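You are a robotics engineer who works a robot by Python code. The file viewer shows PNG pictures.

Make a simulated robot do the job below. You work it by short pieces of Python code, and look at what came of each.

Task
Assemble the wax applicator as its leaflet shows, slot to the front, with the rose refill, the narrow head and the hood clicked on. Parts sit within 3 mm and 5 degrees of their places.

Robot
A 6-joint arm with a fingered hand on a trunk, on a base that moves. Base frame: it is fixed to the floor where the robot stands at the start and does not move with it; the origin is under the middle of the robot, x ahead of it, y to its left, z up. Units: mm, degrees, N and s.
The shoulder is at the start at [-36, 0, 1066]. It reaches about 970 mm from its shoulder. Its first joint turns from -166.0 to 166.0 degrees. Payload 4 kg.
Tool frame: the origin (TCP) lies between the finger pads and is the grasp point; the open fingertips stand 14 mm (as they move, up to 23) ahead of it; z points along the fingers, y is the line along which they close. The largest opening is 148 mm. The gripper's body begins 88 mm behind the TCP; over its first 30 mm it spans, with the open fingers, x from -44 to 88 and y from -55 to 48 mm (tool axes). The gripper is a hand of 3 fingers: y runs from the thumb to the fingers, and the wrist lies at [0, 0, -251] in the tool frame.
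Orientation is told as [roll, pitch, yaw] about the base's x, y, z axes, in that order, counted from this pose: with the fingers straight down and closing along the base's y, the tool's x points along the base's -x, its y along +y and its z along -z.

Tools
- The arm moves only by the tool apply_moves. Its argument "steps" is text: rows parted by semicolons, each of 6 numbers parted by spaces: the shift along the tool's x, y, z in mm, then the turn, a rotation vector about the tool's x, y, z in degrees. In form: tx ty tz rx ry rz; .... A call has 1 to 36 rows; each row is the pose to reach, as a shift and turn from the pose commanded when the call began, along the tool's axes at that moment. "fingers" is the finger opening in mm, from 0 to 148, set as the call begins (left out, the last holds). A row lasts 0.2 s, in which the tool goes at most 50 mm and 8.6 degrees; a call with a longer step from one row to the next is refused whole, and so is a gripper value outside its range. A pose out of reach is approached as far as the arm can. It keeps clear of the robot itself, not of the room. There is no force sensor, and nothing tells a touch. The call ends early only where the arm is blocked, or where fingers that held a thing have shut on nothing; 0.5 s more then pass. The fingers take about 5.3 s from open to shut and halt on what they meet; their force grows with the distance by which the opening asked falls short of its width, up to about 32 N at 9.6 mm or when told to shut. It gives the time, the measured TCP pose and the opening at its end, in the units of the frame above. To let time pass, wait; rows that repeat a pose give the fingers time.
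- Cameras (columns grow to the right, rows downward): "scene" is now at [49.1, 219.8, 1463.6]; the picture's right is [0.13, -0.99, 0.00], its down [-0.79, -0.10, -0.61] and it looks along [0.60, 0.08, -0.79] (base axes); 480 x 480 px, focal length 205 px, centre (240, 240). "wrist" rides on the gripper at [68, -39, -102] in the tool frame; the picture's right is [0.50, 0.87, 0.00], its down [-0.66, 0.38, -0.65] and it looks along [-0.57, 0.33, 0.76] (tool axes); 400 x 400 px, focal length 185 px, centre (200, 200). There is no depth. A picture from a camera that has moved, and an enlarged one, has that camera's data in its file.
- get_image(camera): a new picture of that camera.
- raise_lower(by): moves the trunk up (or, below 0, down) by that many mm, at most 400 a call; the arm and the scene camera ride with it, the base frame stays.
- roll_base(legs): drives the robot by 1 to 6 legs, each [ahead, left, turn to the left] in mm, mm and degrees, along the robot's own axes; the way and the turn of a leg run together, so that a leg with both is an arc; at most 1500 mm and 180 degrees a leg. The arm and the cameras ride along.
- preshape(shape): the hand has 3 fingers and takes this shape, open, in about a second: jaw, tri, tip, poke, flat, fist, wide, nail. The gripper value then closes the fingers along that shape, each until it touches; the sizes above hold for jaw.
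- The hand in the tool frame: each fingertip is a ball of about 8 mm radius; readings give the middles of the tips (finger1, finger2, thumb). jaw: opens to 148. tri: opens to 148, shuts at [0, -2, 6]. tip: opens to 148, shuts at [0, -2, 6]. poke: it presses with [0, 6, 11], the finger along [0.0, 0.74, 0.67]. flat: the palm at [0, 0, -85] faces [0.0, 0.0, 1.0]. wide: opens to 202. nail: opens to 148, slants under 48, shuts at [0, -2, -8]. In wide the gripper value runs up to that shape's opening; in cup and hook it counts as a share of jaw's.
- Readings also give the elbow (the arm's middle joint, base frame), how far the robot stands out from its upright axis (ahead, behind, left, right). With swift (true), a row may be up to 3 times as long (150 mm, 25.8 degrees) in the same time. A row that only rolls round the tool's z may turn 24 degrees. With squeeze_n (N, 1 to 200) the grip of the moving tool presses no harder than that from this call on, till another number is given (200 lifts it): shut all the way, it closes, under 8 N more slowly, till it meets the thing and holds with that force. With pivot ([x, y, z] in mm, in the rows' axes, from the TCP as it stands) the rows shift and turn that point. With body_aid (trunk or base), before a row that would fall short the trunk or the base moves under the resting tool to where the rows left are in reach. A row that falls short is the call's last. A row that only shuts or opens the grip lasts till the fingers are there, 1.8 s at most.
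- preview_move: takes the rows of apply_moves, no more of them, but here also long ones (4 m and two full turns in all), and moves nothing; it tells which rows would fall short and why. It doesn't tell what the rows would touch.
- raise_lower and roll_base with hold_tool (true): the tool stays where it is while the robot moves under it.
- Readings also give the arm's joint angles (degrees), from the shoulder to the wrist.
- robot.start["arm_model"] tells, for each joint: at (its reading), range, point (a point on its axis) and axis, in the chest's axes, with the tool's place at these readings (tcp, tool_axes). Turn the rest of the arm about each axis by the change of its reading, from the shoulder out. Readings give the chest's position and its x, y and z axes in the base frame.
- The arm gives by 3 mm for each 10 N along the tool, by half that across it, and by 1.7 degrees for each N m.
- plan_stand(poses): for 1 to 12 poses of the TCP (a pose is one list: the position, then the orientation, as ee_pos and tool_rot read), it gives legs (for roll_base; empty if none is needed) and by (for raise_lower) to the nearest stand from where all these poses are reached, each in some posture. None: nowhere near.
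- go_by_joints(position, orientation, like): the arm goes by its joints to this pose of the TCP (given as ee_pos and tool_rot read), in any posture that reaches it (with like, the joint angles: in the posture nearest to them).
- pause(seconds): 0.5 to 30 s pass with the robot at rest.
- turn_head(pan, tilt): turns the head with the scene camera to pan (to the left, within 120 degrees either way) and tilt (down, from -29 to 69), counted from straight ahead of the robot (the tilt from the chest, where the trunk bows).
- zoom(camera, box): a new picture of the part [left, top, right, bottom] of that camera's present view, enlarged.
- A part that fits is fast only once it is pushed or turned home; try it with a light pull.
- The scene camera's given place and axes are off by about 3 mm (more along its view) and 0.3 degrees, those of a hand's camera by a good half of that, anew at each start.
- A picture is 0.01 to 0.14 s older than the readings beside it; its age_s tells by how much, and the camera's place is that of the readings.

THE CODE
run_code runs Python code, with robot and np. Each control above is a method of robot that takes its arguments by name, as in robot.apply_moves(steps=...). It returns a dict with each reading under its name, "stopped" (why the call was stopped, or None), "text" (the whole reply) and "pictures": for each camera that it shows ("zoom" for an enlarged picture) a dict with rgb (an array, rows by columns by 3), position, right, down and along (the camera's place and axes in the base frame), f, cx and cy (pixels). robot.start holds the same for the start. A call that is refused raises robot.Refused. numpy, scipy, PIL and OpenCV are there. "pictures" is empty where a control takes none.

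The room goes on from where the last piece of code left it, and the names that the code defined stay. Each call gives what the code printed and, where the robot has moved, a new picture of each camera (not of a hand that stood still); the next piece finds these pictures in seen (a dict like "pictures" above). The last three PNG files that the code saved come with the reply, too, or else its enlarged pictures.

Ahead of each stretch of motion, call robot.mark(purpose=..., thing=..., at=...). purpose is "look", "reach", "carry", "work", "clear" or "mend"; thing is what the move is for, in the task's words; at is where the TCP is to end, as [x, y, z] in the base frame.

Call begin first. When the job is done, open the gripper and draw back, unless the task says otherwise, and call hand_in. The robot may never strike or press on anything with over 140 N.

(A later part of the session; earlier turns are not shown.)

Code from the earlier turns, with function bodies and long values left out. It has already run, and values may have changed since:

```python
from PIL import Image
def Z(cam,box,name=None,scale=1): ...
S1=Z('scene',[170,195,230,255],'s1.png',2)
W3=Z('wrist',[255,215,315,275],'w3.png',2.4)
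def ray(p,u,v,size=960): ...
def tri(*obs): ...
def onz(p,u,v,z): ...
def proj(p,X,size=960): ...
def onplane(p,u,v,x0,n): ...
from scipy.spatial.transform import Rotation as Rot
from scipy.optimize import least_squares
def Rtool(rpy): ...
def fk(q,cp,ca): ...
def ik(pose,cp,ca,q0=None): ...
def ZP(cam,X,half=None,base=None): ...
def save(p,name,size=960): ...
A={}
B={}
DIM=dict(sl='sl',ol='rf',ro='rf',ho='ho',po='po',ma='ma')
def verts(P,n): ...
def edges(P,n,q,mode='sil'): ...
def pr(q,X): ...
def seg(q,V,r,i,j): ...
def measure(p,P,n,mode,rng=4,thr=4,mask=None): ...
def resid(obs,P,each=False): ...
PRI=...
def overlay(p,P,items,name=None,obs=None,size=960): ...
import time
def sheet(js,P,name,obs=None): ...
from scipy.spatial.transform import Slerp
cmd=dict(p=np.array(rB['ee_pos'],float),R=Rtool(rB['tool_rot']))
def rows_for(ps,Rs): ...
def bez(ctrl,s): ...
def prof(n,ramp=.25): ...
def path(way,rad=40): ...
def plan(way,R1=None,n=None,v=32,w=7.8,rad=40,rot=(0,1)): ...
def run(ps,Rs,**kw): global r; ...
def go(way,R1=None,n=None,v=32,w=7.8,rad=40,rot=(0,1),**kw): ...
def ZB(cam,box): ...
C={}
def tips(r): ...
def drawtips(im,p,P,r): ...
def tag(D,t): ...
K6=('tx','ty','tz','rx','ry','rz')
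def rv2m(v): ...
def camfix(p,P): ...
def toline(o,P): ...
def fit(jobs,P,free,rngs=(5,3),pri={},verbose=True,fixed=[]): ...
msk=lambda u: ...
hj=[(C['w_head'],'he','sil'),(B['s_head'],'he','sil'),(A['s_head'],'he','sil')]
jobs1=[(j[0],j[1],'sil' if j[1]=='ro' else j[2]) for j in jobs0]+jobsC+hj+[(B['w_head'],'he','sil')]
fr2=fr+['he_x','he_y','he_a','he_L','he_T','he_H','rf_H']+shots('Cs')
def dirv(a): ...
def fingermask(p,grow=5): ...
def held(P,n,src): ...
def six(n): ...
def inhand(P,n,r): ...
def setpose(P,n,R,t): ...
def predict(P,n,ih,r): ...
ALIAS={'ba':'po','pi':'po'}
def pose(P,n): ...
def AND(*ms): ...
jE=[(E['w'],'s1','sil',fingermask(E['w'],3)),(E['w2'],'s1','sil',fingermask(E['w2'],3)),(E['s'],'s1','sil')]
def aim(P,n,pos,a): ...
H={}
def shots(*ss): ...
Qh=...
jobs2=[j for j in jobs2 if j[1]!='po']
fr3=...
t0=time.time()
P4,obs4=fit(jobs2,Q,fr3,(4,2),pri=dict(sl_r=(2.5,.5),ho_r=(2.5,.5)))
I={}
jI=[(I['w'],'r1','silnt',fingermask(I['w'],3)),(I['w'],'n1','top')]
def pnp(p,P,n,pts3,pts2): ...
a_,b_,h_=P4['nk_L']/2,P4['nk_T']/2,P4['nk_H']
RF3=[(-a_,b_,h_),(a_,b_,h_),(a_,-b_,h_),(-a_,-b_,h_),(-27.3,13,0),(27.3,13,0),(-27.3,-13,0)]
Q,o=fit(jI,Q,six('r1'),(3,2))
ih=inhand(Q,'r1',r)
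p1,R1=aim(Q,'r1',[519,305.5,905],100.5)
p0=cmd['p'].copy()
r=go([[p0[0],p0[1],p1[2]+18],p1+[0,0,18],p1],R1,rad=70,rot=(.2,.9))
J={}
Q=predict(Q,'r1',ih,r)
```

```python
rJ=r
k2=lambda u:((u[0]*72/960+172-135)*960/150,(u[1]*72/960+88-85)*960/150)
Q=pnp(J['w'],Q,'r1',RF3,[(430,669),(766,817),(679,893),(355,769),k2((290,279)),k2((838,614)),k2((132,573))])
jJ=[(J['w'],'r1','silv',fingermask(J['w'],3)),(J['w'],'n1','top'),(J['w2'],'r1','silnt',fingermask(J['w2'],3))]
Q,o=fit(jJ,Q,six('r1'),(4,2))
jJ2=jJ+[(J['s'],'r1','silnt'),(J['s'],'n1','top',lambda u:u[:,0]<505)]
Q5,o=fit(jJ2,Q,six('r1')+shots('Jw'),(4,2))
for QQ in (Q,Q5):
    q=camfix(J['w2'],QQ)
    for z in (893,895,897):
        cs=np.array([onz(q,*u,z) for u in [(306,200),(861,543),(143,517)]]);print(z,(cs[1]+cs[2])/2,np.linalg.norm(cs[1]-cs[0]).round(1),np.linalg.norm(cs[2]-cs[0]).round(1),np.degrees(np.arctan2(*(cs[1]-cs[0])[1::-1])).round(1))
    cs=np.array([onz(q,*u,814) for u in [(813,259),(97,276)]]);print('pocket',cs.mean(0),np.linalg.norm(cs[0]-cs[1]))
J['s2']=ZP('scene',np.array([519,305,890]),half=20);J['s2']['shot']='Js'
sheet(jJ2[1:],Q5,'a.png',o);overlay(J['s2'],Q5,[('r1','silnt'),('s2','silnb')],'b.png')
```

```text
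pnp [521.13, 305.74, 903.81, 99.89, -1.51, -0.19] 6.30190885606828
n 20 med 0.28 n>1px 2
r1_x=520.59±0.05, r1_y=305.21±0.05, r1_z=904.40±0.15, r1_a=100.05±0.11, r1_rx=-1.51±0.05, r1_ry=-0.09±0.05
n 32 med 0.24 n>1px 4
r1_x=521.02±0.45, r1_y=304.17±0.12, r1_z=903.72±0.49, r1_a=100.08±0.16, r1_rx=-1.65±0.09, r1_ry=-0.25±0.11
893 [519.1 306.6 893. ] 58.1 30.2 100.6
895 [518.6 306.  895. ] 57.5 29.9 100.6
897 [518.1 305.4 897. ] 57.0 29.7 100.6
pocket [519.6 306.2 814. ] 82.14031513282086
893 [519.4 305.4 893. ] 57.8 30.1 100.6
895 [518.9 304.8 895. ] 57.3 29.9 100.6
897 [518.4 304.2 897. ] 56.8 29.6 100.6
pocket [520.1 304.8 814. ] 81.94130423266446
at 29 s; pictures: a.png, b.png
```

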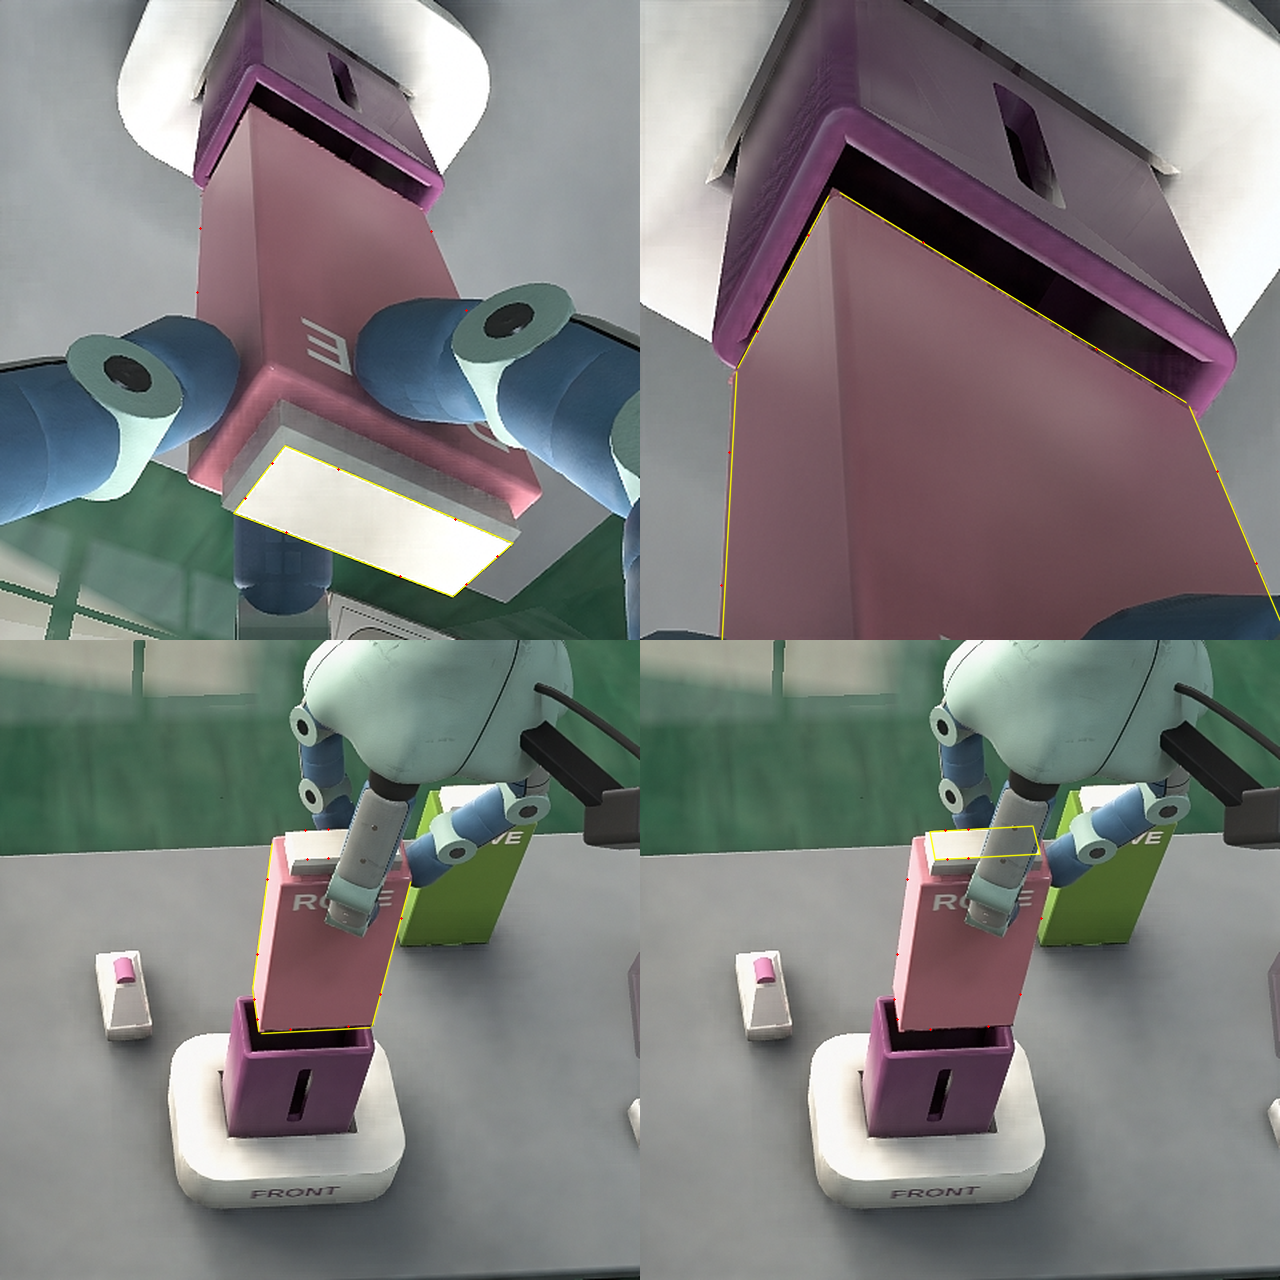

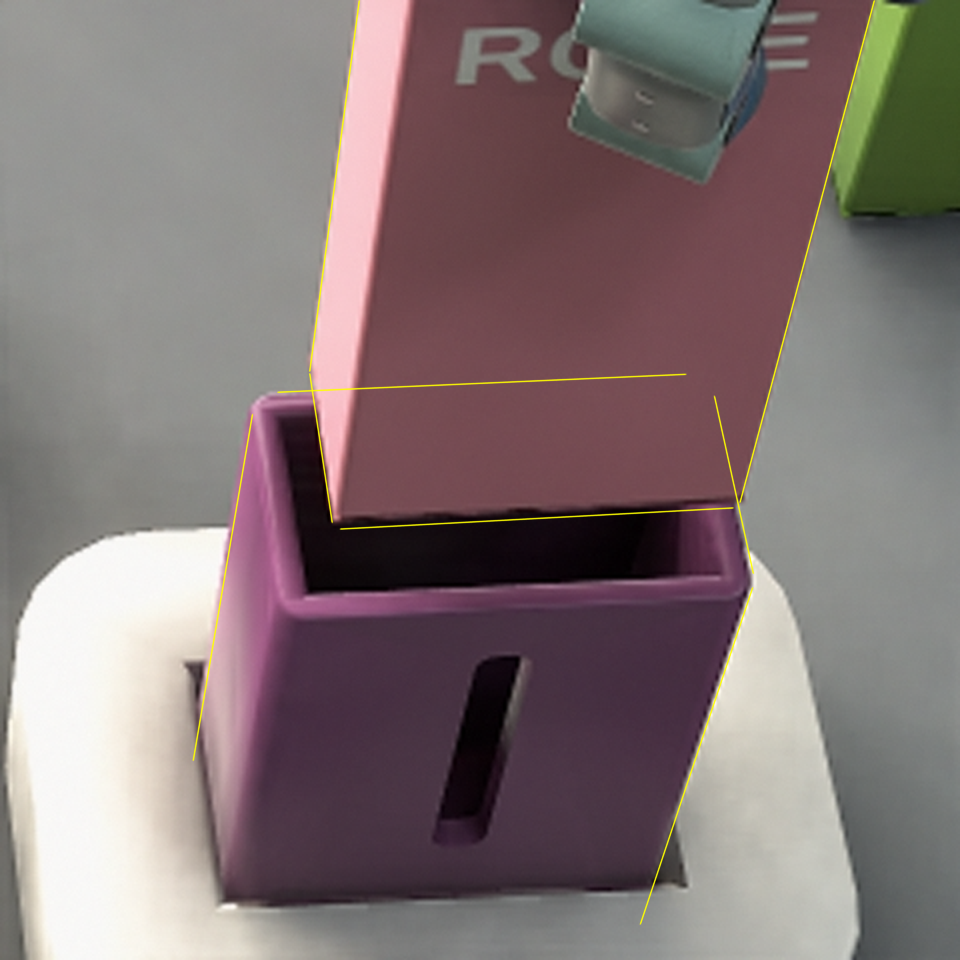

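```python
p1,R1=aim(Q5,'r1',[519.0,305.1,898],100.6);print(p1)
ih=inhand(Q,'r1',r)
def half(R1):return Slerp([0,1],Rot.from_matrix([cmd['R'],R1]))(.5).as_matrix()
robot.mark(purpose='carry',thing='rose refill',at=[p1[0],p1[1],916])
r=run([(cmd['p']+p1)/2,p1]+[p1-[0,0,d] for d in (2,5,9,12)],[half(R1)]+[R1]*5)
K={}
K['w']=ZB('wrist',[135,85,285,235]);K['w2']=ZB('wrist',[172,88,244,160]);K['s']=ZP('scene',np.array([521,305,920]));tag(K,'K')
Q=predict(Q,'r1',ih,r)
jK=[(K['w'],'r1','silv',fingermask(K['w'],3)),(K['w'],'n1','top'),(K['w2'],'r1','silv',fingermask(K['w2'],3)),(K['s'],'r1','silv')]
Q6,o=fit(jK[:3],Q,six('r1'),(6,4,2))
sheet(jK,Q6,'a.png',o)
```

```text
[ 521.4  288.3 1007.5]
6 rows; stopped None t 30.3 cmd [521.39, 288.26, 995.48] [3.7, -0.43, 11.09] 
  meas [521.0, 288.8, 994.3] [3.5, -0.6, 11.1] open 26.2 [[18.5, 10.6, 5.8], [-18.2, 10.9, 4.5], [0.1, -17.2, 5.1]] q [-15.6, 11.9, 0.0, 101.5, 1.1, 56.2, -86.2]
n 16 med 0.09 n>1px 0
r1_x=516.63±0.15, r1_y=305.77±0.14, r1_z=886.85±0.12, r1_a=100.50±0.23, r1_rx=-0.31±0.08, r1_ry=0.18±0.08
at 30 s; pictures: scene, wrist, a.png
```

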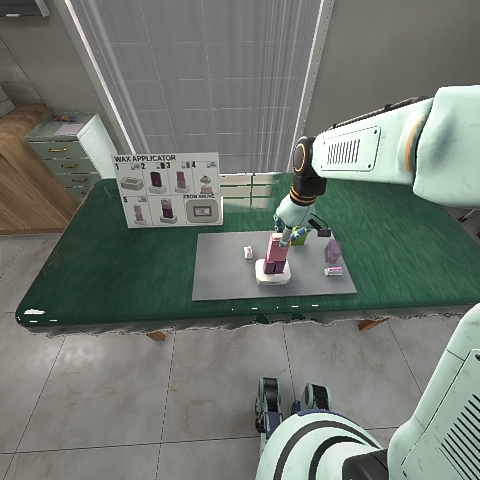

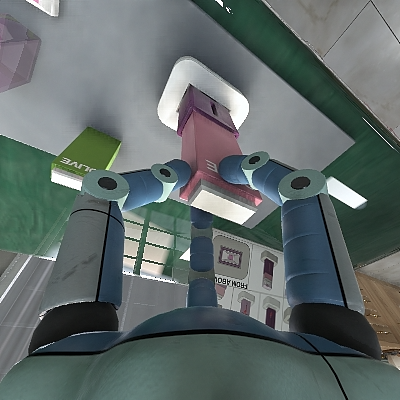

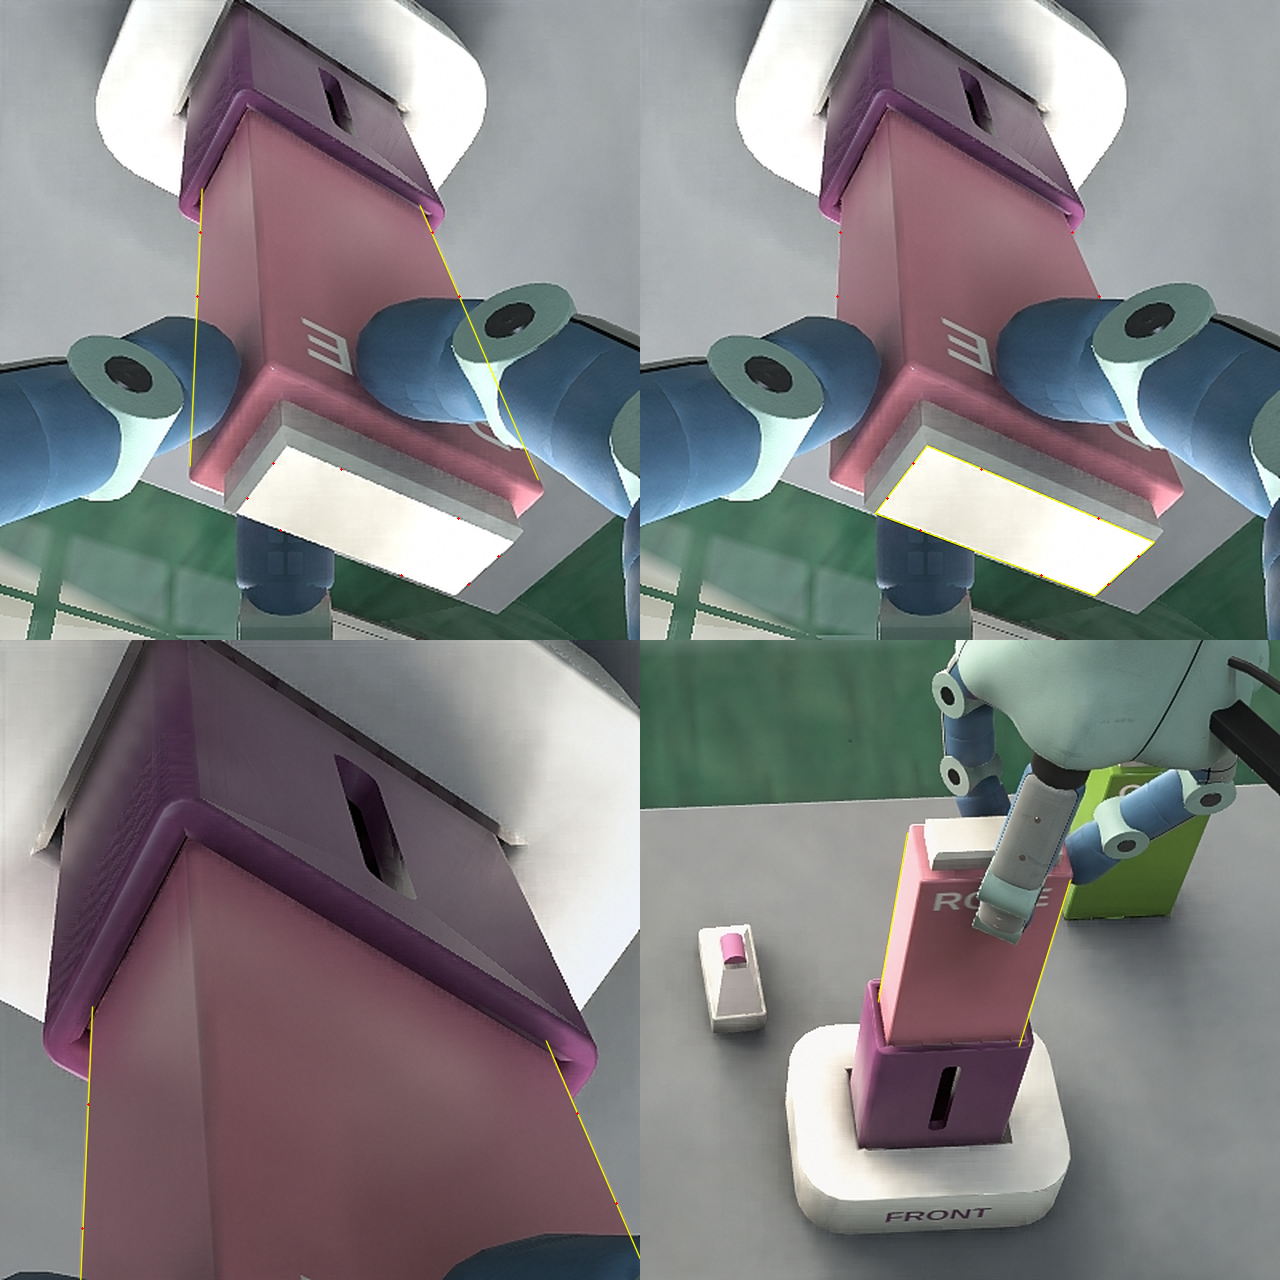

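```python
ih=inhand(Q6,'r1',r)
p0=cmd['p'].copy()
r=go([p0+[1.0,0,-10],p0+[1.2,0,-79]],v=14,rad=5)
def look_r(t):
    global Q6
    K={}
    K['w']=ZB('wrist',[125,75,295,245]);K['s']=ZP('scene',np.array([521,305,880]));tag(K,t)
    Q=predict(Q6,'r1',ih,r);print('pred',[round(float(Q[k]),1) for k in six('r1')])
    jK=[(K['w'],'r1','silv',fingermask(K['w'],3)),(K['w'],'n1','top'),(K['s'],'r1','silv'),(K['s'],'n1','top')]
    Q7,o=fit(jK[1:2],Q,['r1_x','r1_y','r1_z','r1_a'],(6,4,2))
    overlay(K['w'],Q7,[('n1','top'),('s2','silv')],'a.png');overlay(K['s'],Q7,[('n1','top'),('s2','silv')],'b.png')
    return K
L=look_r('L')
```

```text
8 rows; stopped None t 32.2 cmd [522.59, 288.26, 916.48] [3.7, -0.43, 11.09] 
  meas [523.3, 289.1, 915.9] [3.5, -0.6, 11.1] open 25.4 [[18.5, 10.6, 5.8], [-18.2, 10.9, 4.5], [0.1, -17.2, 5.1]] q [-15.1, 18.5, 0.0, 106.0, 1.4, 45.1, -87.1]
pred [518.9, 306.1, 808.4, 100.5, -0.3, 0.2]
Traceback (most recent call last):
  File "code27", line 11, in look_r
    Q7,o=fit(jK[1:2],Q,['r1_x','r1_y','r1_z','r1_a'],(6,4,2))
         ~~~^^^^^^^^^^^^^^^^^^^^^^^^^^^^^^^^^^^^^^^^^^^^^^^^^
  File "code13", line 50, in fit
    s=least_squares(f,x0*0,x_scale='jac',max_nfev=30,method='lm' if len(f(x0*0))>=len(x0) and False else 'trf')
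                                                                        ~^^^^^^
  File "code13", line 48, in f
    e=resid(obs,Q);e=np.sign(e)*np.sqrt(np.log1p((e/sc)**2))*sc/.3
  File "code10", line 89, in resid
    return res if each else np.concatenate(res)
                            ~~~~~~~~~~~~~~^^^^^
ValueError: need at least one array to concatenate
at 32 s; pictures: scene, wrist, 134_zoom.png, 136_zoom.png
```

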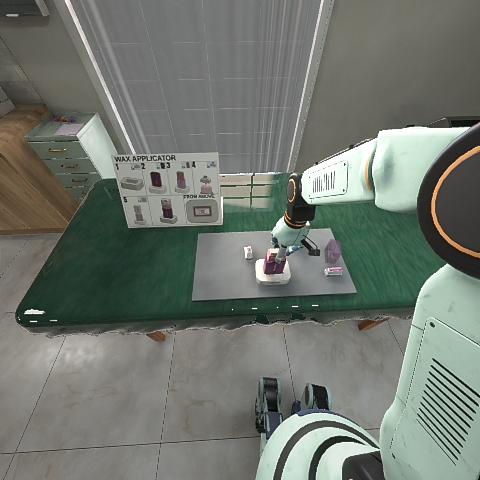

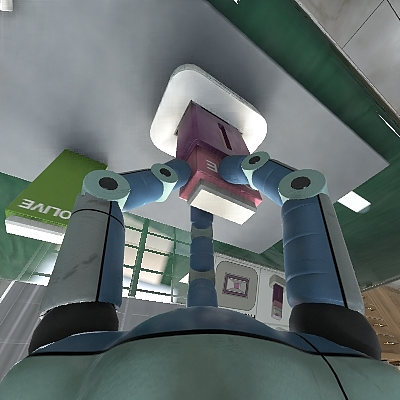

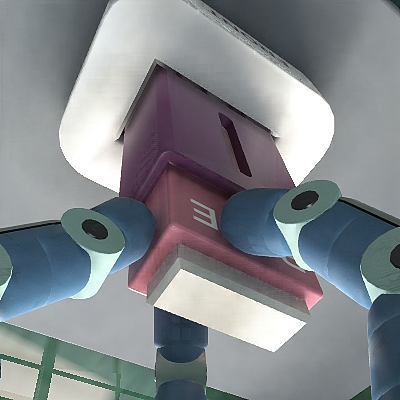

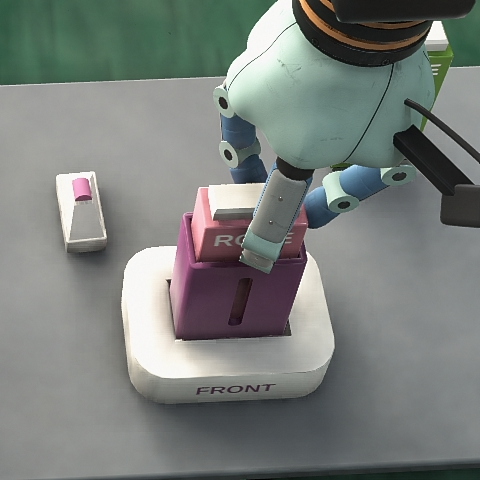

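```python
def shot(t,X=(521,305,880),box=[125,75,295,245]):
    K={'w':ZB('wrist',box),'s':ZB('scene',[238,218,318,298])};tag(K,t);return K
L=shot('L');rL=r
robot.mark(purpose='work',thing='rose refill',at=(cmd['p']-[0,0,5]).tolist())
r=go([cmd['p']+[0,0,-5]],n=3)
M=shot('M');rM=r
def big(p,s=800):return np.array(Image.fromarray(p['rgb'].astype('uint8')).resize((s,s),Image.LANCZOS))
save(L['w'],'a.png');save(M['w'],'b.png');Image.fromarray(np.hstack([big(L['s'],960)[300:850,200:750],big(M['s'],960)[300:850,200:750]])).resize((1650,825),Image.LANCZOS).save('c.png')
```

```text
3 rows; stopped None t 33.0 cmd [522.59, 288.26, 911.48] [3.7, -0.43, 11.09] 
  meas [523.7, 288.4, 912.6] [3.5, -0.7, 11.1] open 25.4 [[19.6, 10.8, 5.7], [-18.2, 10.9, 4.5], [0.1, -17.2, 5.1]] q [-15.0, 18.8, 0.0, 106.2, 1.4, 44.5, -87.2]
at 33 s; pictures: scene, wrist, a.png, b.png, c.png
```

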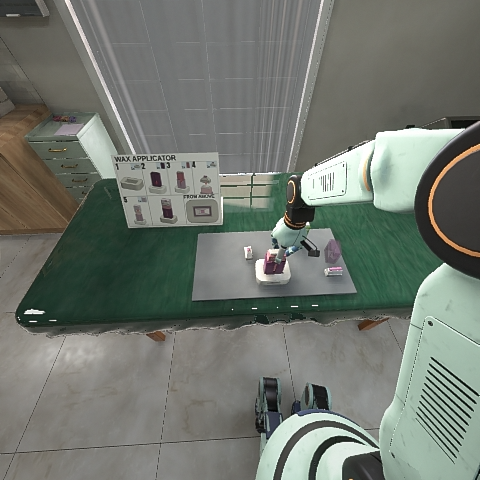

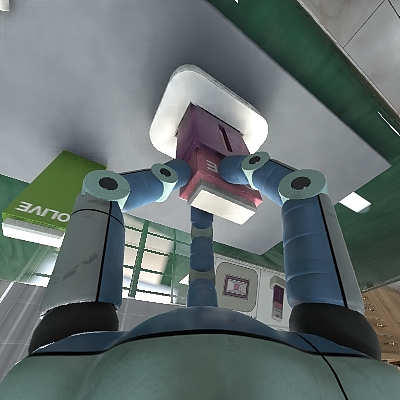

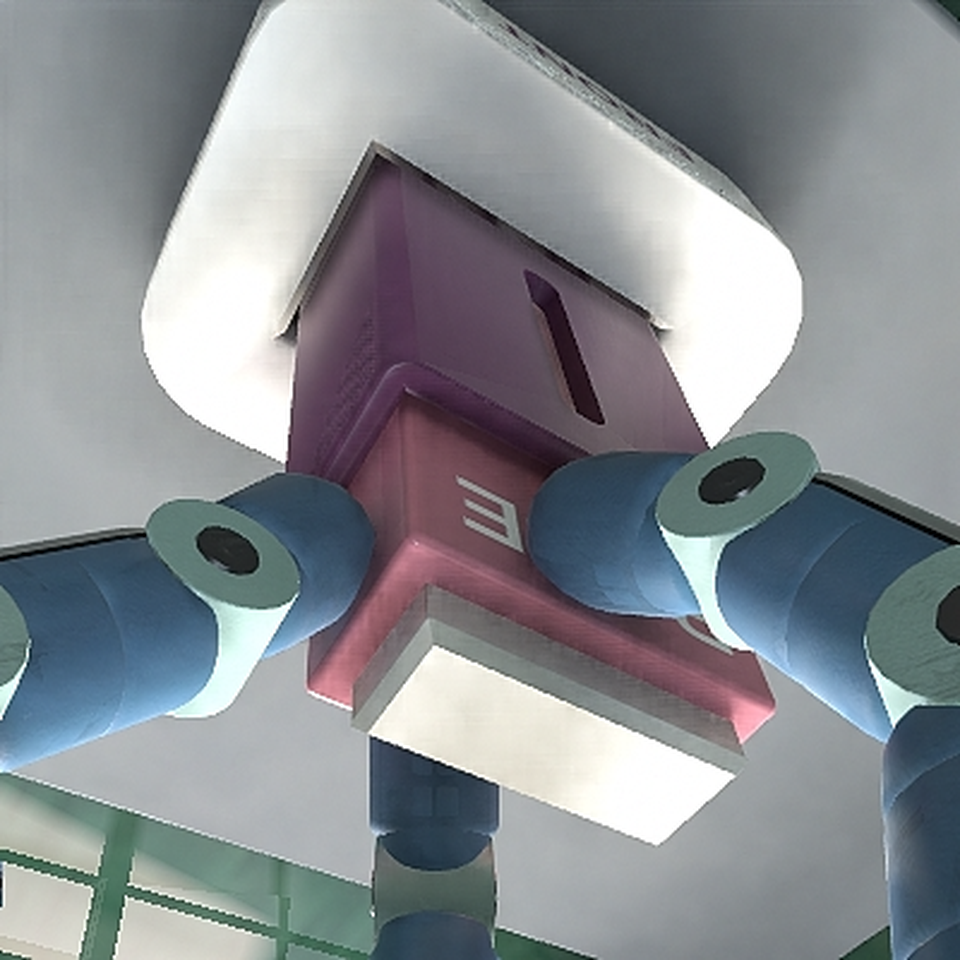

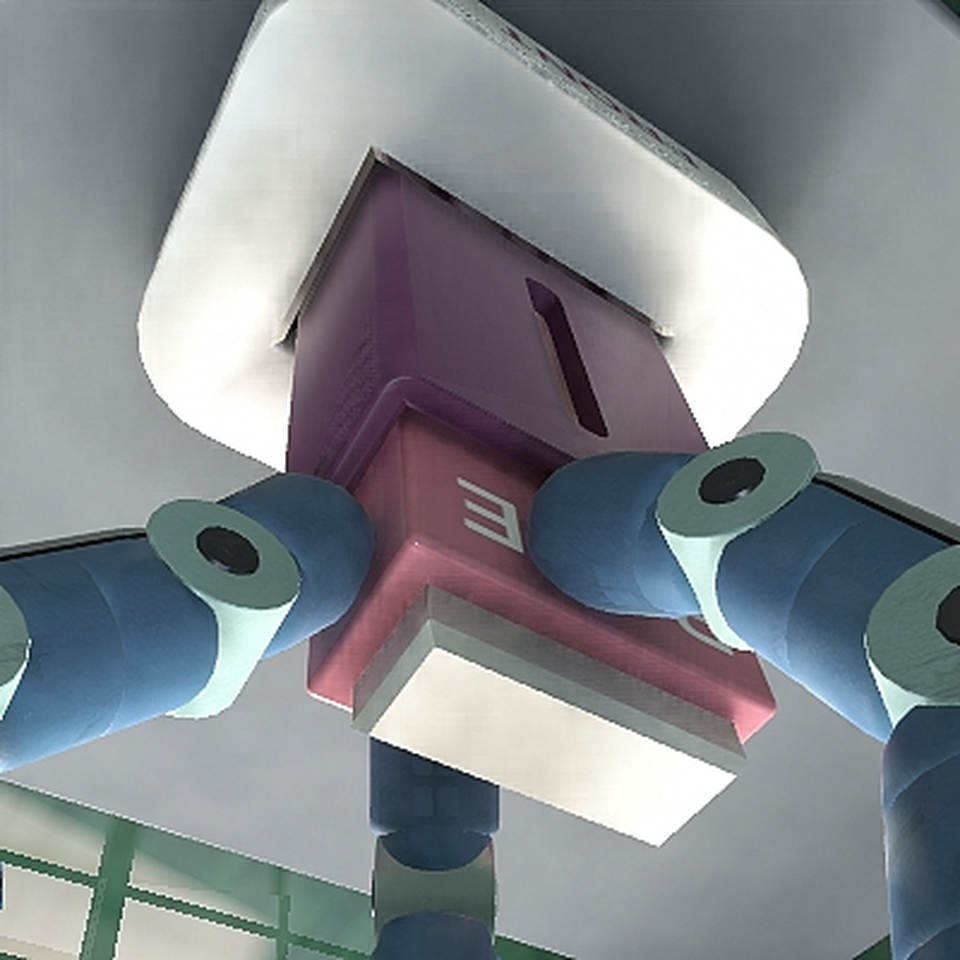

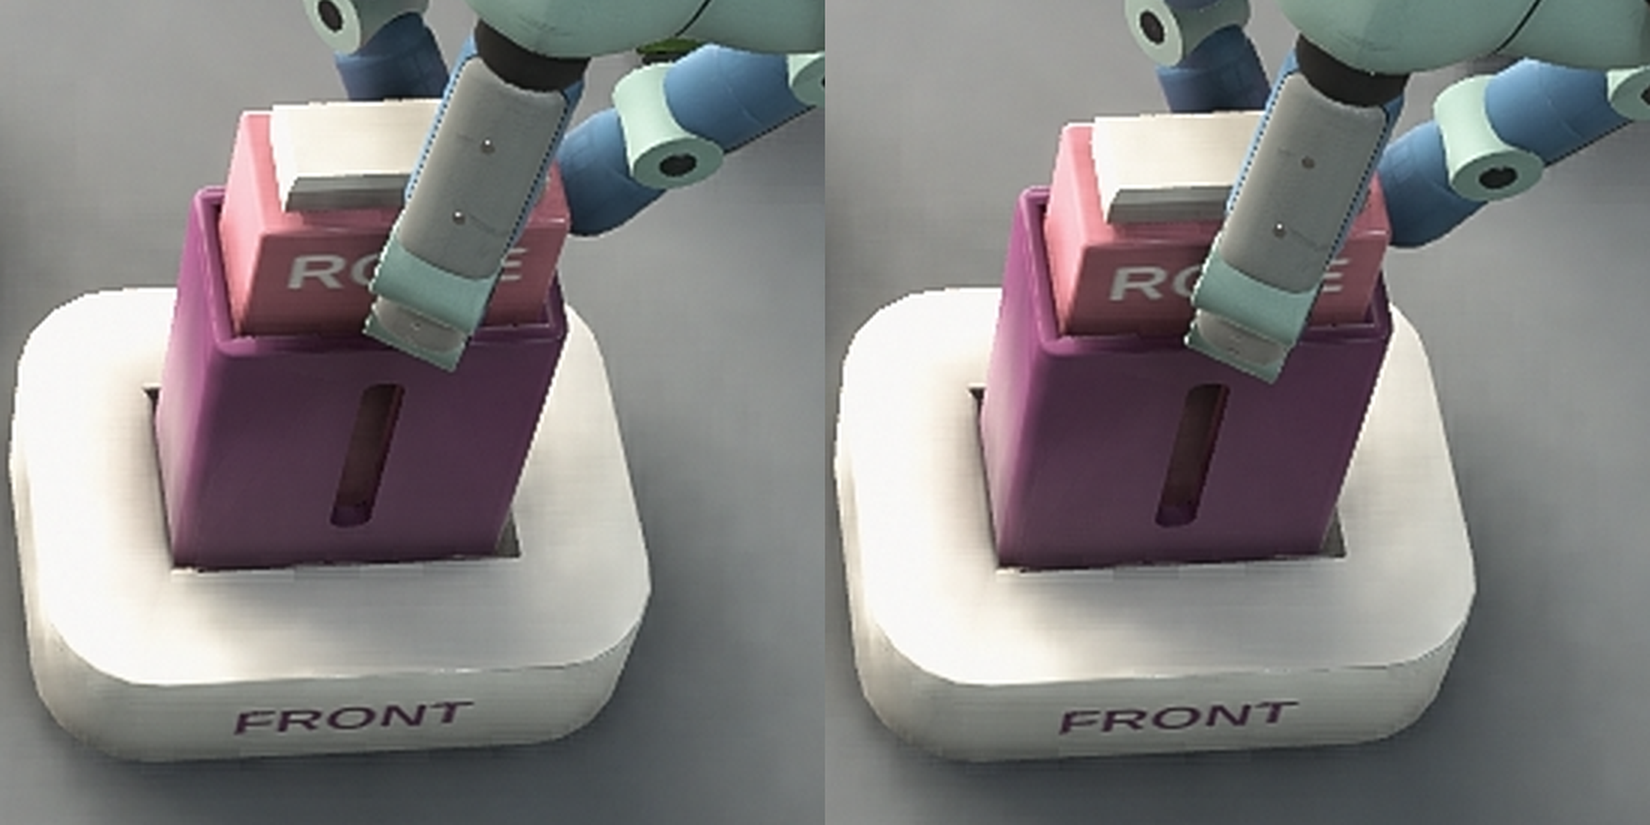

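```python
robot.mark(purpose='work',thing='rose refill',at=(cmd['p']-[0,0,3.5]).tolist())
r=go([cmd['p']+[0,0,-3.5]],n=2)
N=shot('N');rN=r
print(L['s']['position'],M['s']['position'],N['s']['position'])
save(N['w'],'b.png');Image.fromarray(np.hstack([big(M['s'],960)[300:850,200:750],big(N['s'],960)[300:850,200:750]])).resize((1650,825),Image.LANCZOS).save('c.png')
```

```text
2 rows; stopped None t 33.7 cmd [522.59, 288.26, 907.98] [3.7, -0.43, 11.09] 
  meas [522.4, 289.9, 911.3] [3.5, -0.7, 11.1] open 26.2 [[19.3, 11.8, 4.9], [-18.2, 10.9, 4.5], [0.1, -15.8, 5.2]] q [-15.0, 19.0, 0.0, 106.2, 1.5, 44.3, -87.2]
[ 138.4  372.5 1463.6] [ 138.2  372.5 1463.6] [ 137.8  372.4 1463.7]
at 34 s; pictures: scene, wrist, b.png, c.png
```

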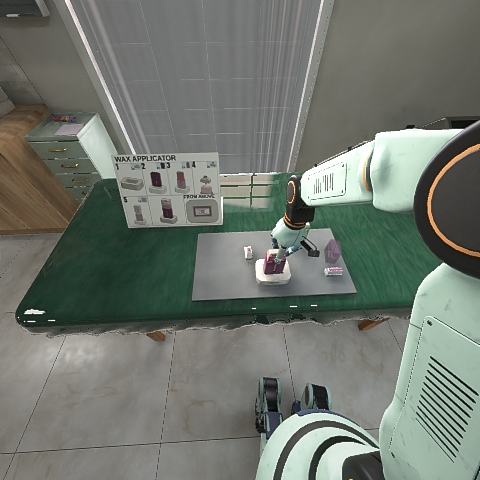

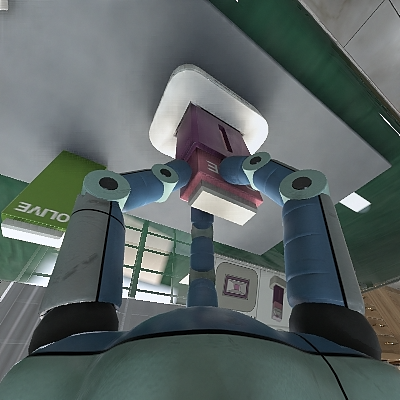

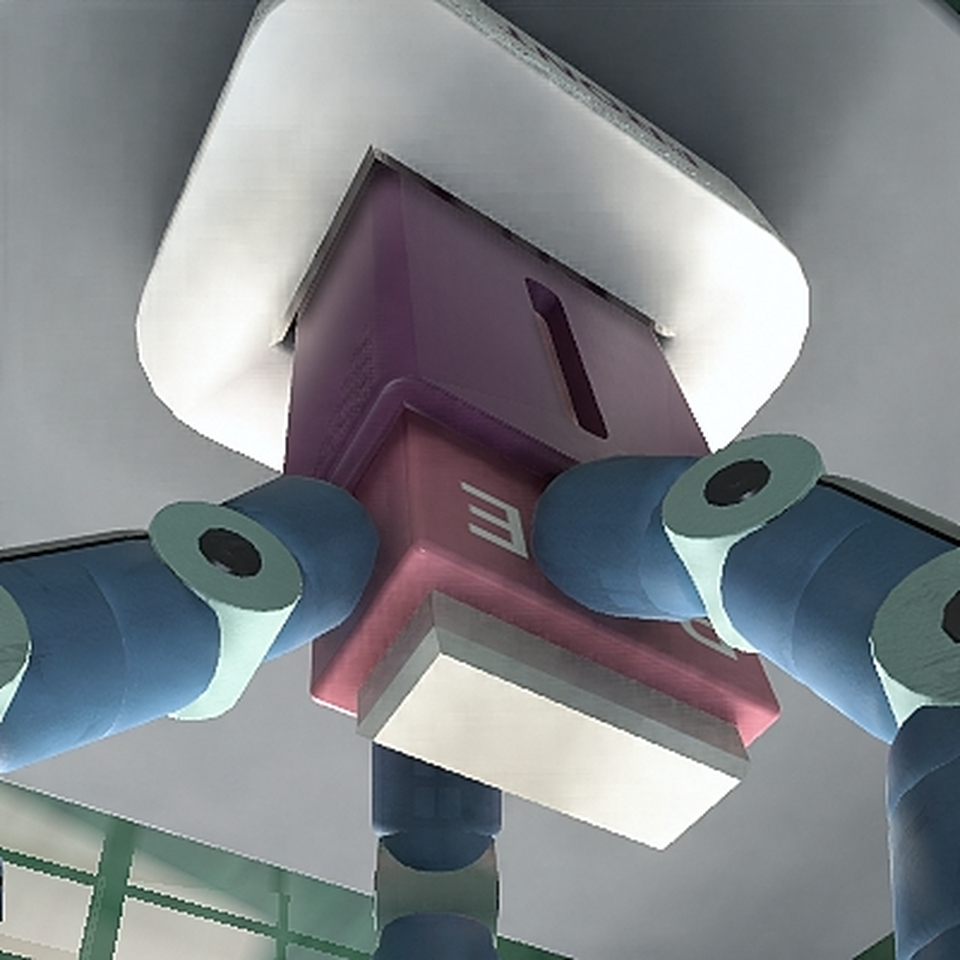

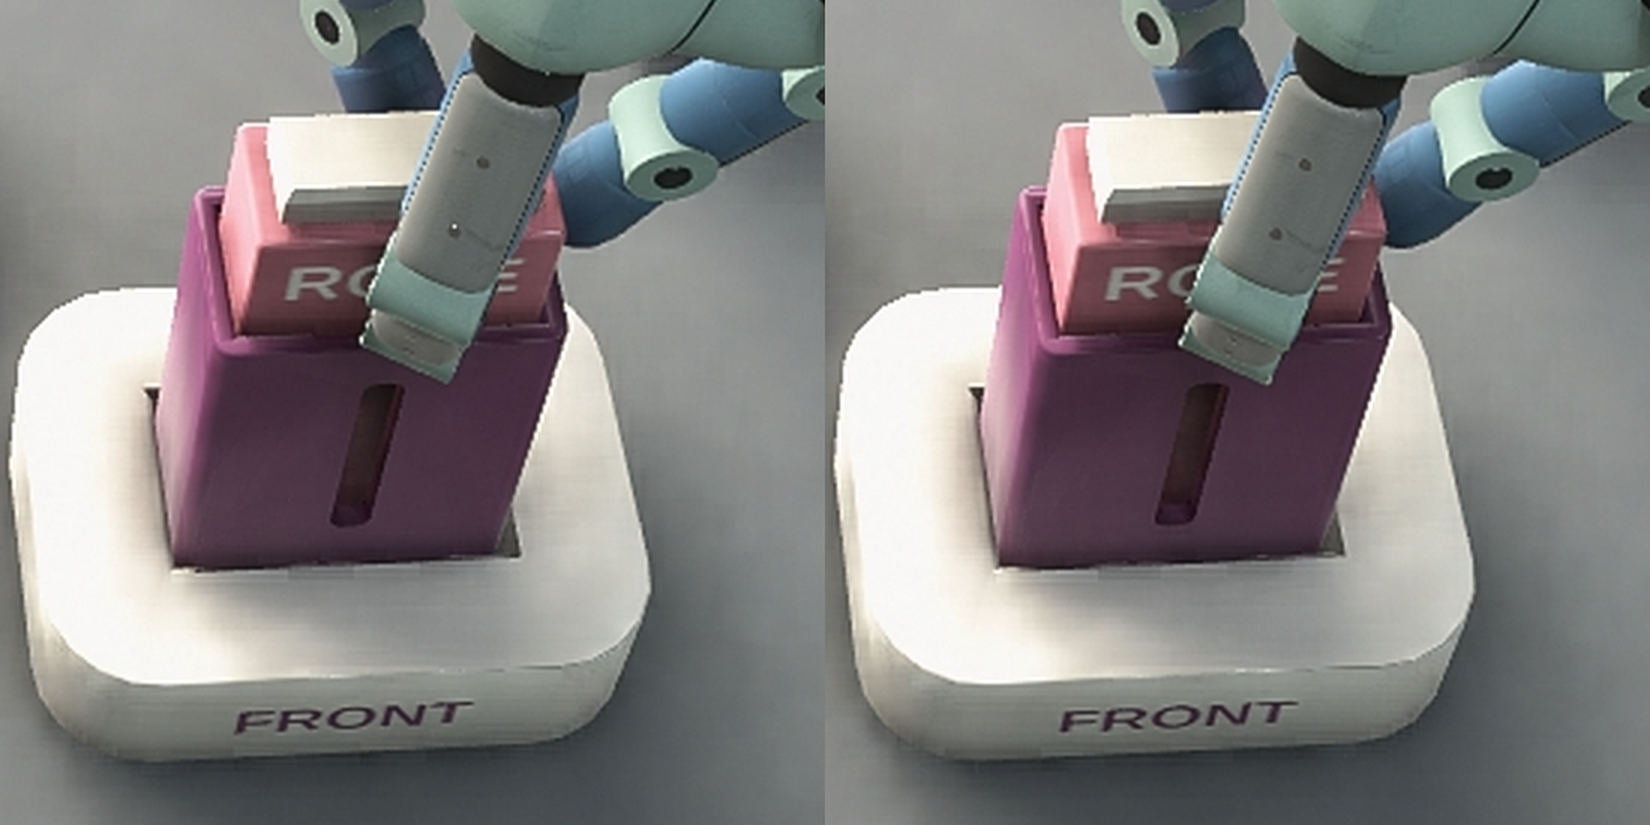

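```python
robot.mark(purpose='clear',thing='rose refill',at=[522,289,965])
r=run([cmd['p']+[0,0.5,2.5],cmd['p']+[0,1,4],cmd['p']+[0,1,4.5]],[cmd['R']]*3,fingers=52)
g=np.array([593.3,400.3,824])-13.5*dirv(14.3)
if r['opening']>36:
    robot.mark(purpose='reach',thing='narrow head',at=[g[0],g[1],796])
    r=go([[522.6,290,978],[g[0],g[1],970],g],[0,0,-75.7],rad=28,rot=(.17,.85))
    O={}
    O['w']=ZB('wrist',[160,110,270,220]);O['s']=ZP('scene',np.array([585,398,810]));O['s2']=ZB('scene',[238,218,318,298]);tag(O,'O');rO=r
    overlay(O['w'],Q6,[('he','all')],'a.png');Image.fromarray(drawtips(overlay(O['s'],Q6,[('he','all')]),O['s'],Q6,r)).save('b.png');save(O['s2'],'c.png')
```

```text
3 rows; stopped None t 34.7 cmd [522.59, 289.26, 912.48] [3.7, -0.43, 11.09] 
  meas [523.6, 289.6, 912.2] [3.5, -0.6, 11.1] open 53.1 [[30.1, 17.9, 5.4], [-30.0, 18.1, 5.6], [1.2, -34.5, 6.0]] q [-15.2, 18.9, 0.0, 106.2, 1.4, 44.5, -87.0]
20 rows; stopped None t 39.2 cmd [580.22, 396.97, 824.0] [0.0, 0.0, -75.7] 
  meas [580.1, 398.4, 823.2] [0.2, 0.0, -75.6] open 52.0 [[28.7, 17.2, 6.0], [-30.1, 16.6, 6.1], [1.2, -34.5, 6.0]] q [-25.3, 39.5, 0.0, 85.5, -5.8, 46.0, 14.7]
at 39 s; pictures: scene, wrist, a.png, b.png, c.png
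```

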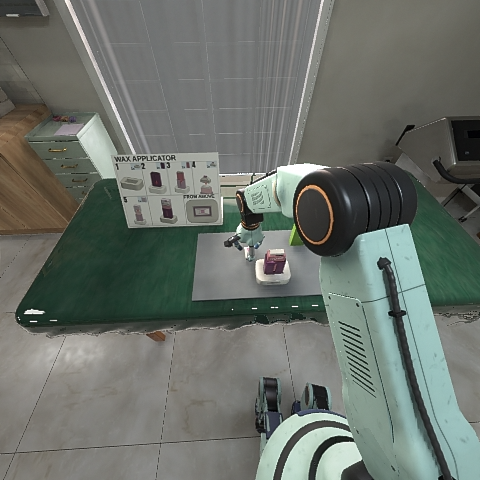

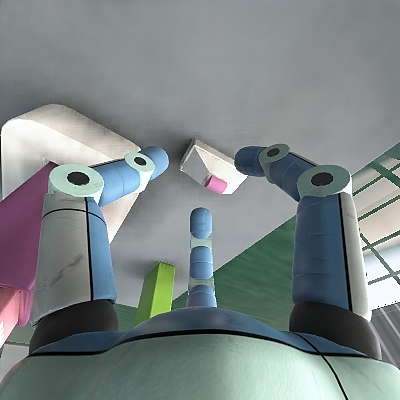

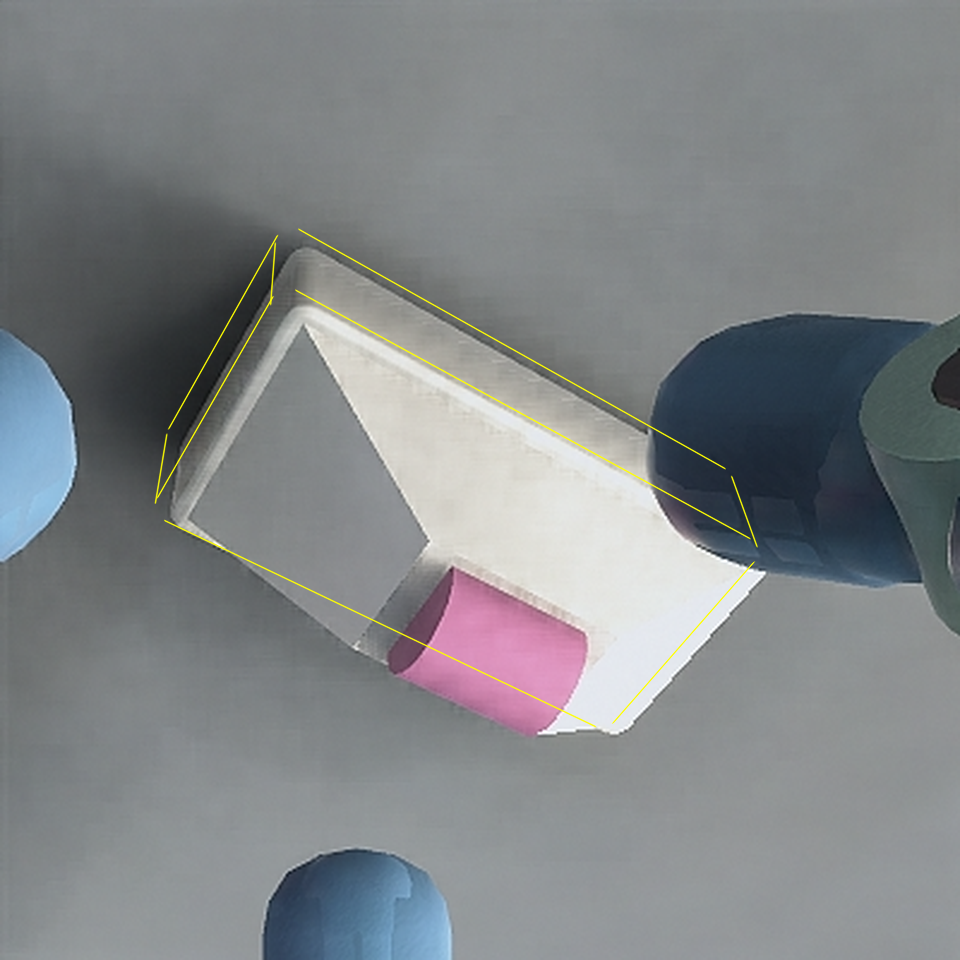

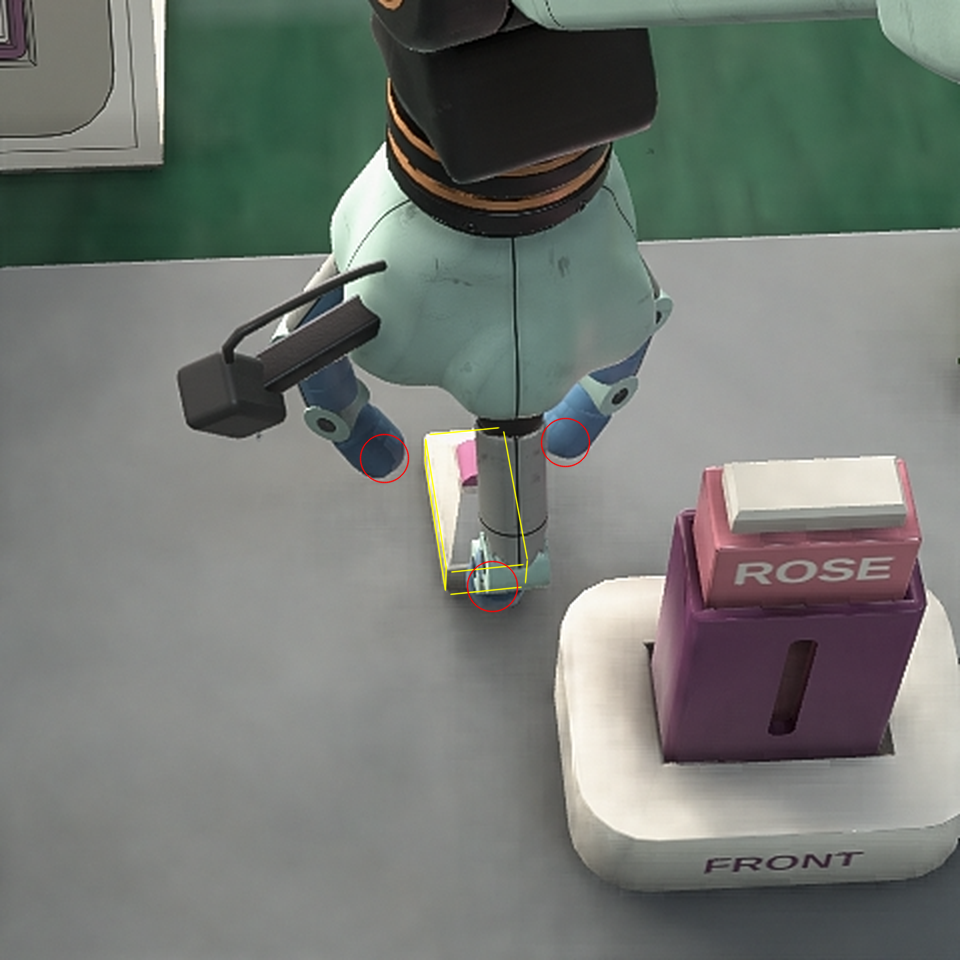

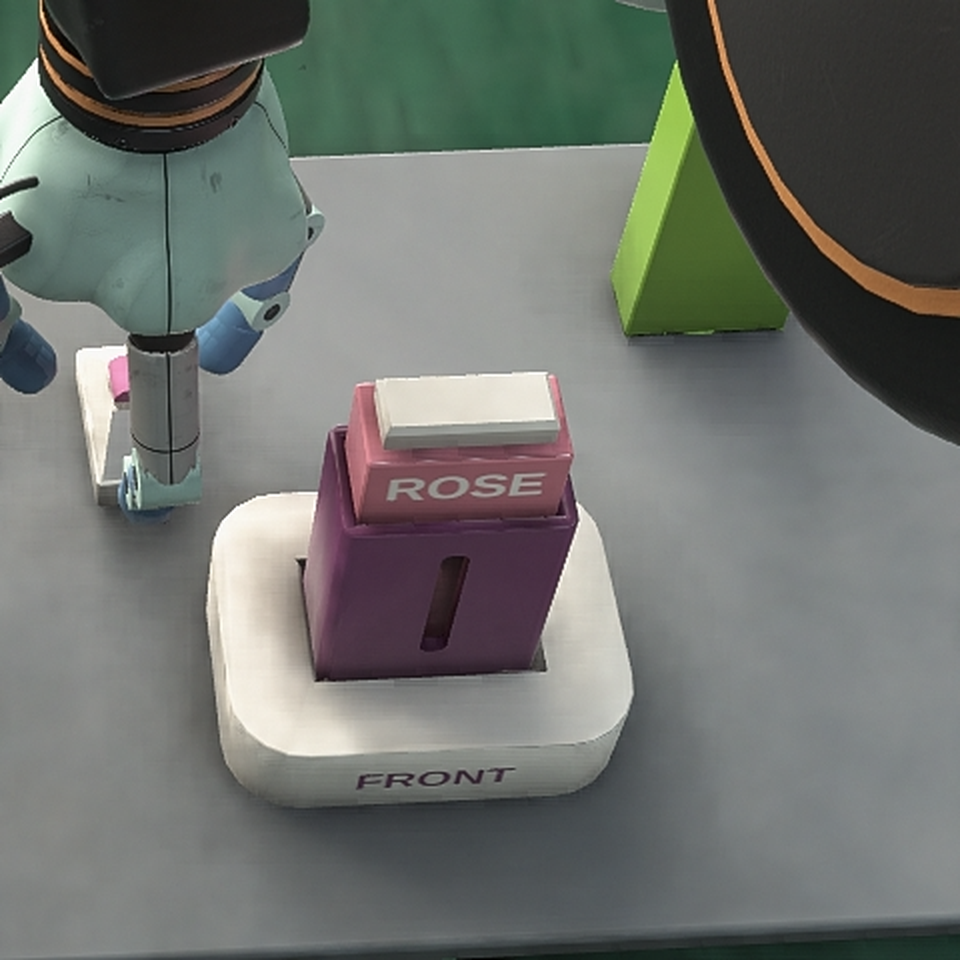

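```python
def hp(P,k):
    lv,sx,sy=k
    return np.array([sx*P[f'h{lv}_L']/2,sy*P[f'h{lv}_T']/2,P[f'h{lv}_H']])
HP=[(O['w'],('b',-1,1),(304,324)),(O['w'],('b',-1,-1),(186,520)),(O['w'],('t',-1,1),(430,541)),(O['w'],('t',-1,-1),(355,650))]
for k,u in [(('b',-1,1),(98,309)),(('b',-1,-1),(232,488)),(('b',1,-1),(568,254)),(('b',1,1),(452,27)),(('t',-1,1),(187,303)),(('t',-1,-1),(270,418)),(('t',1,-1),(411,316)),(('t',1,1),(330,193))]:
    HP.append((C['w_head'],k,(u[0]*1.5,u[1]*1.5)))
W3['shot']='Aw';S1['shot']='As'
for k,u in [(('b',-1,-1),(737,310)),(('b',-1,1),(826,329)),(('b',1,-1),(600,446)),(('t',-1,-1),(741,425)),(('t',-1,1),(797,428)),(('t',1,-1),(690,473))]:HP.append((W3,k,u))
for k,u in [(('b',-1,-1),(768,651)),(('b',-1,1),(680,657)),(('t',-1,-1),(737,566)),(('t',-1,1),(691,569))]:HP.append((S1,k,u))
Q=dict(Q6);Q.update(hb_L=50,hb_T=23,hb_H=15,ht_L=20,ht_T=12,ht_H=31,he_H=15)
Qh,o=fit([(O['w'],'he','silnt',fingermask(O['w'],3))],Q,['he_x','he_y'],(10,4))
Qh2,o2=fit([(O['w'],'he','sil',AND(fingermask(O['w'],3),lambda u:(u[:,1]<500)|(u[:,0]>625)))],Qh,['he_x','he_y','he_H','he_a'],(5,3))
Qh3,o3=fit([(C['w_head'],'he','sil'),(W3,'he','silnt',lambda u:u[:,1]>300),(S1,'he','silnt'),(B['s_head'],'he','silnt'),(B['w_head'],'he','silnt',lambda u:u[:,1]>340)],Q,['he_x','he_y'],(3,))
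fr=['he_x','he_y','he_a','he_L','he_T','he_H']+[f'h{a}_{b}' for a in 'bt' for b in 'LTH']+shots('Ow')
for k in fr:Q.setdefault(k,0.)
x0=np.array([Q[k] for k in fr])
def f(x):
    Z_=dict(Q);Z_.update(zip(fr,x+x0));R,t=pose(Z_,'he')
    e=np.concatenate([pr(camfix(p,Z_),R@hp(Z_,k)+t)[0]-np.array(u)*p['rgb'].shape[0]/960 for p,k,u in HP])
    return np.r_[e/.7,resid(o2+o3,Z_)/.4,[Z_[k]/PRI[k] for k in fr if k in PRI],(Z_['he_H']-Z_['hb_H'])/.2]
s=least_squares(f,x0*0,loss='soft_l1',f_scale=2);P7=dict(Q);P7.update(zip(fr,s.x+x0))
print({k:round(float(P7[k]),2) for k in fr});print(s.fun)
ALIAS.update(hb='he',ht='he');DIM.update(hb='hb',ht='ht')
Image.fromarray(drawtips(overlay(O['w'],P7,[('he','sil'),('hb','top'),('ht','top')]),O['w'],Q,r)).save('a.png');overlay(W3,P7,[('he','sil'),('hb','top'),('ht','top')],'b.png')
# head in the tool frame
q0=camfix(O['w'],Q);q1=camfix(O['w'],P7)
def camM(q):return np.stack([q['right'],q['down'],q['along']],1)
R,t=pose(P7,'he');tt=q0['position']+camM(q0)@camM(q1).T@(t-q1['position'])
print('in tool',Rtool(r['tool_rot']).T@(tt-r['ee_pos']),q1['position']-q0['position'])
```

```text
n 6 med 0.08 n>1px 0
he_x=595.26±0.04, he_y=400.27±0.05
n 8 med 0.03 n>1px 0
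he_x=595.26±0.04, he_y=400.27±0.05, he_H=16.42±0.12, he_a=14.35±0.22
n 24 med 1.03 n>1px 13
he_x=593.15±0.04, he_y=400.74±0.03
{'he_x': 593.35, 'he_y': 400.82, 'he_a': 14.21, 'he_L': 53.38, 'he_T': 26.02, 'he_H': 17.46, 'hb_L': 50.22, 'hb_T': 22.83, 'hb_H': 15.65, 'ht_L': 19.44, 'ht_T': 12.91, 'ht_H': 32.39, 'Ow_tx': -0.97, 'Ow_ty': -0.27, 'Ow_tz': -1.24, 'Ow_rx': 0.22, 'Ow_ry': 0.03, 'Ow_rz': -0.0}
[-0.7  1.4  0.6 -0.  -0.9  2.1 -1.8  0.6 -2.1 -1.3 -1.5  5.  -0.5 -1.9 -7.   4.5  0.8 -2.5 -1.1 -1.  -2.9 -0.4 -0.2 -2.2 -1.9  0.1  0.2 -0.1 -3.   1.2  0.5
 -2.  -1.5  2.3 -2.3  1.   0.8 -0.1  1.1  1.5  3.   0.4  0.3  1.5  0.4  0.8  0.6  0.4  1.6  0.9  0.  -0.  -0.5 -0.8  2.6  1.5 -0.1 -0.9  0.1 -0.3 -6.7 -6.6
 -2.  -2.   0.1  2.9 -4.8 -4.8  4.2  1.2 -1.1 -0.6 -7.2 -7.1 -2.1 -1.7 -1.4 -0.4 -1.8  1.9  0.3 -0.   9.1]
in tool [-1.9 14.8 43.7] [-1.4  0.   0.8]
at 39 s; pictures: a.png, b.png
```

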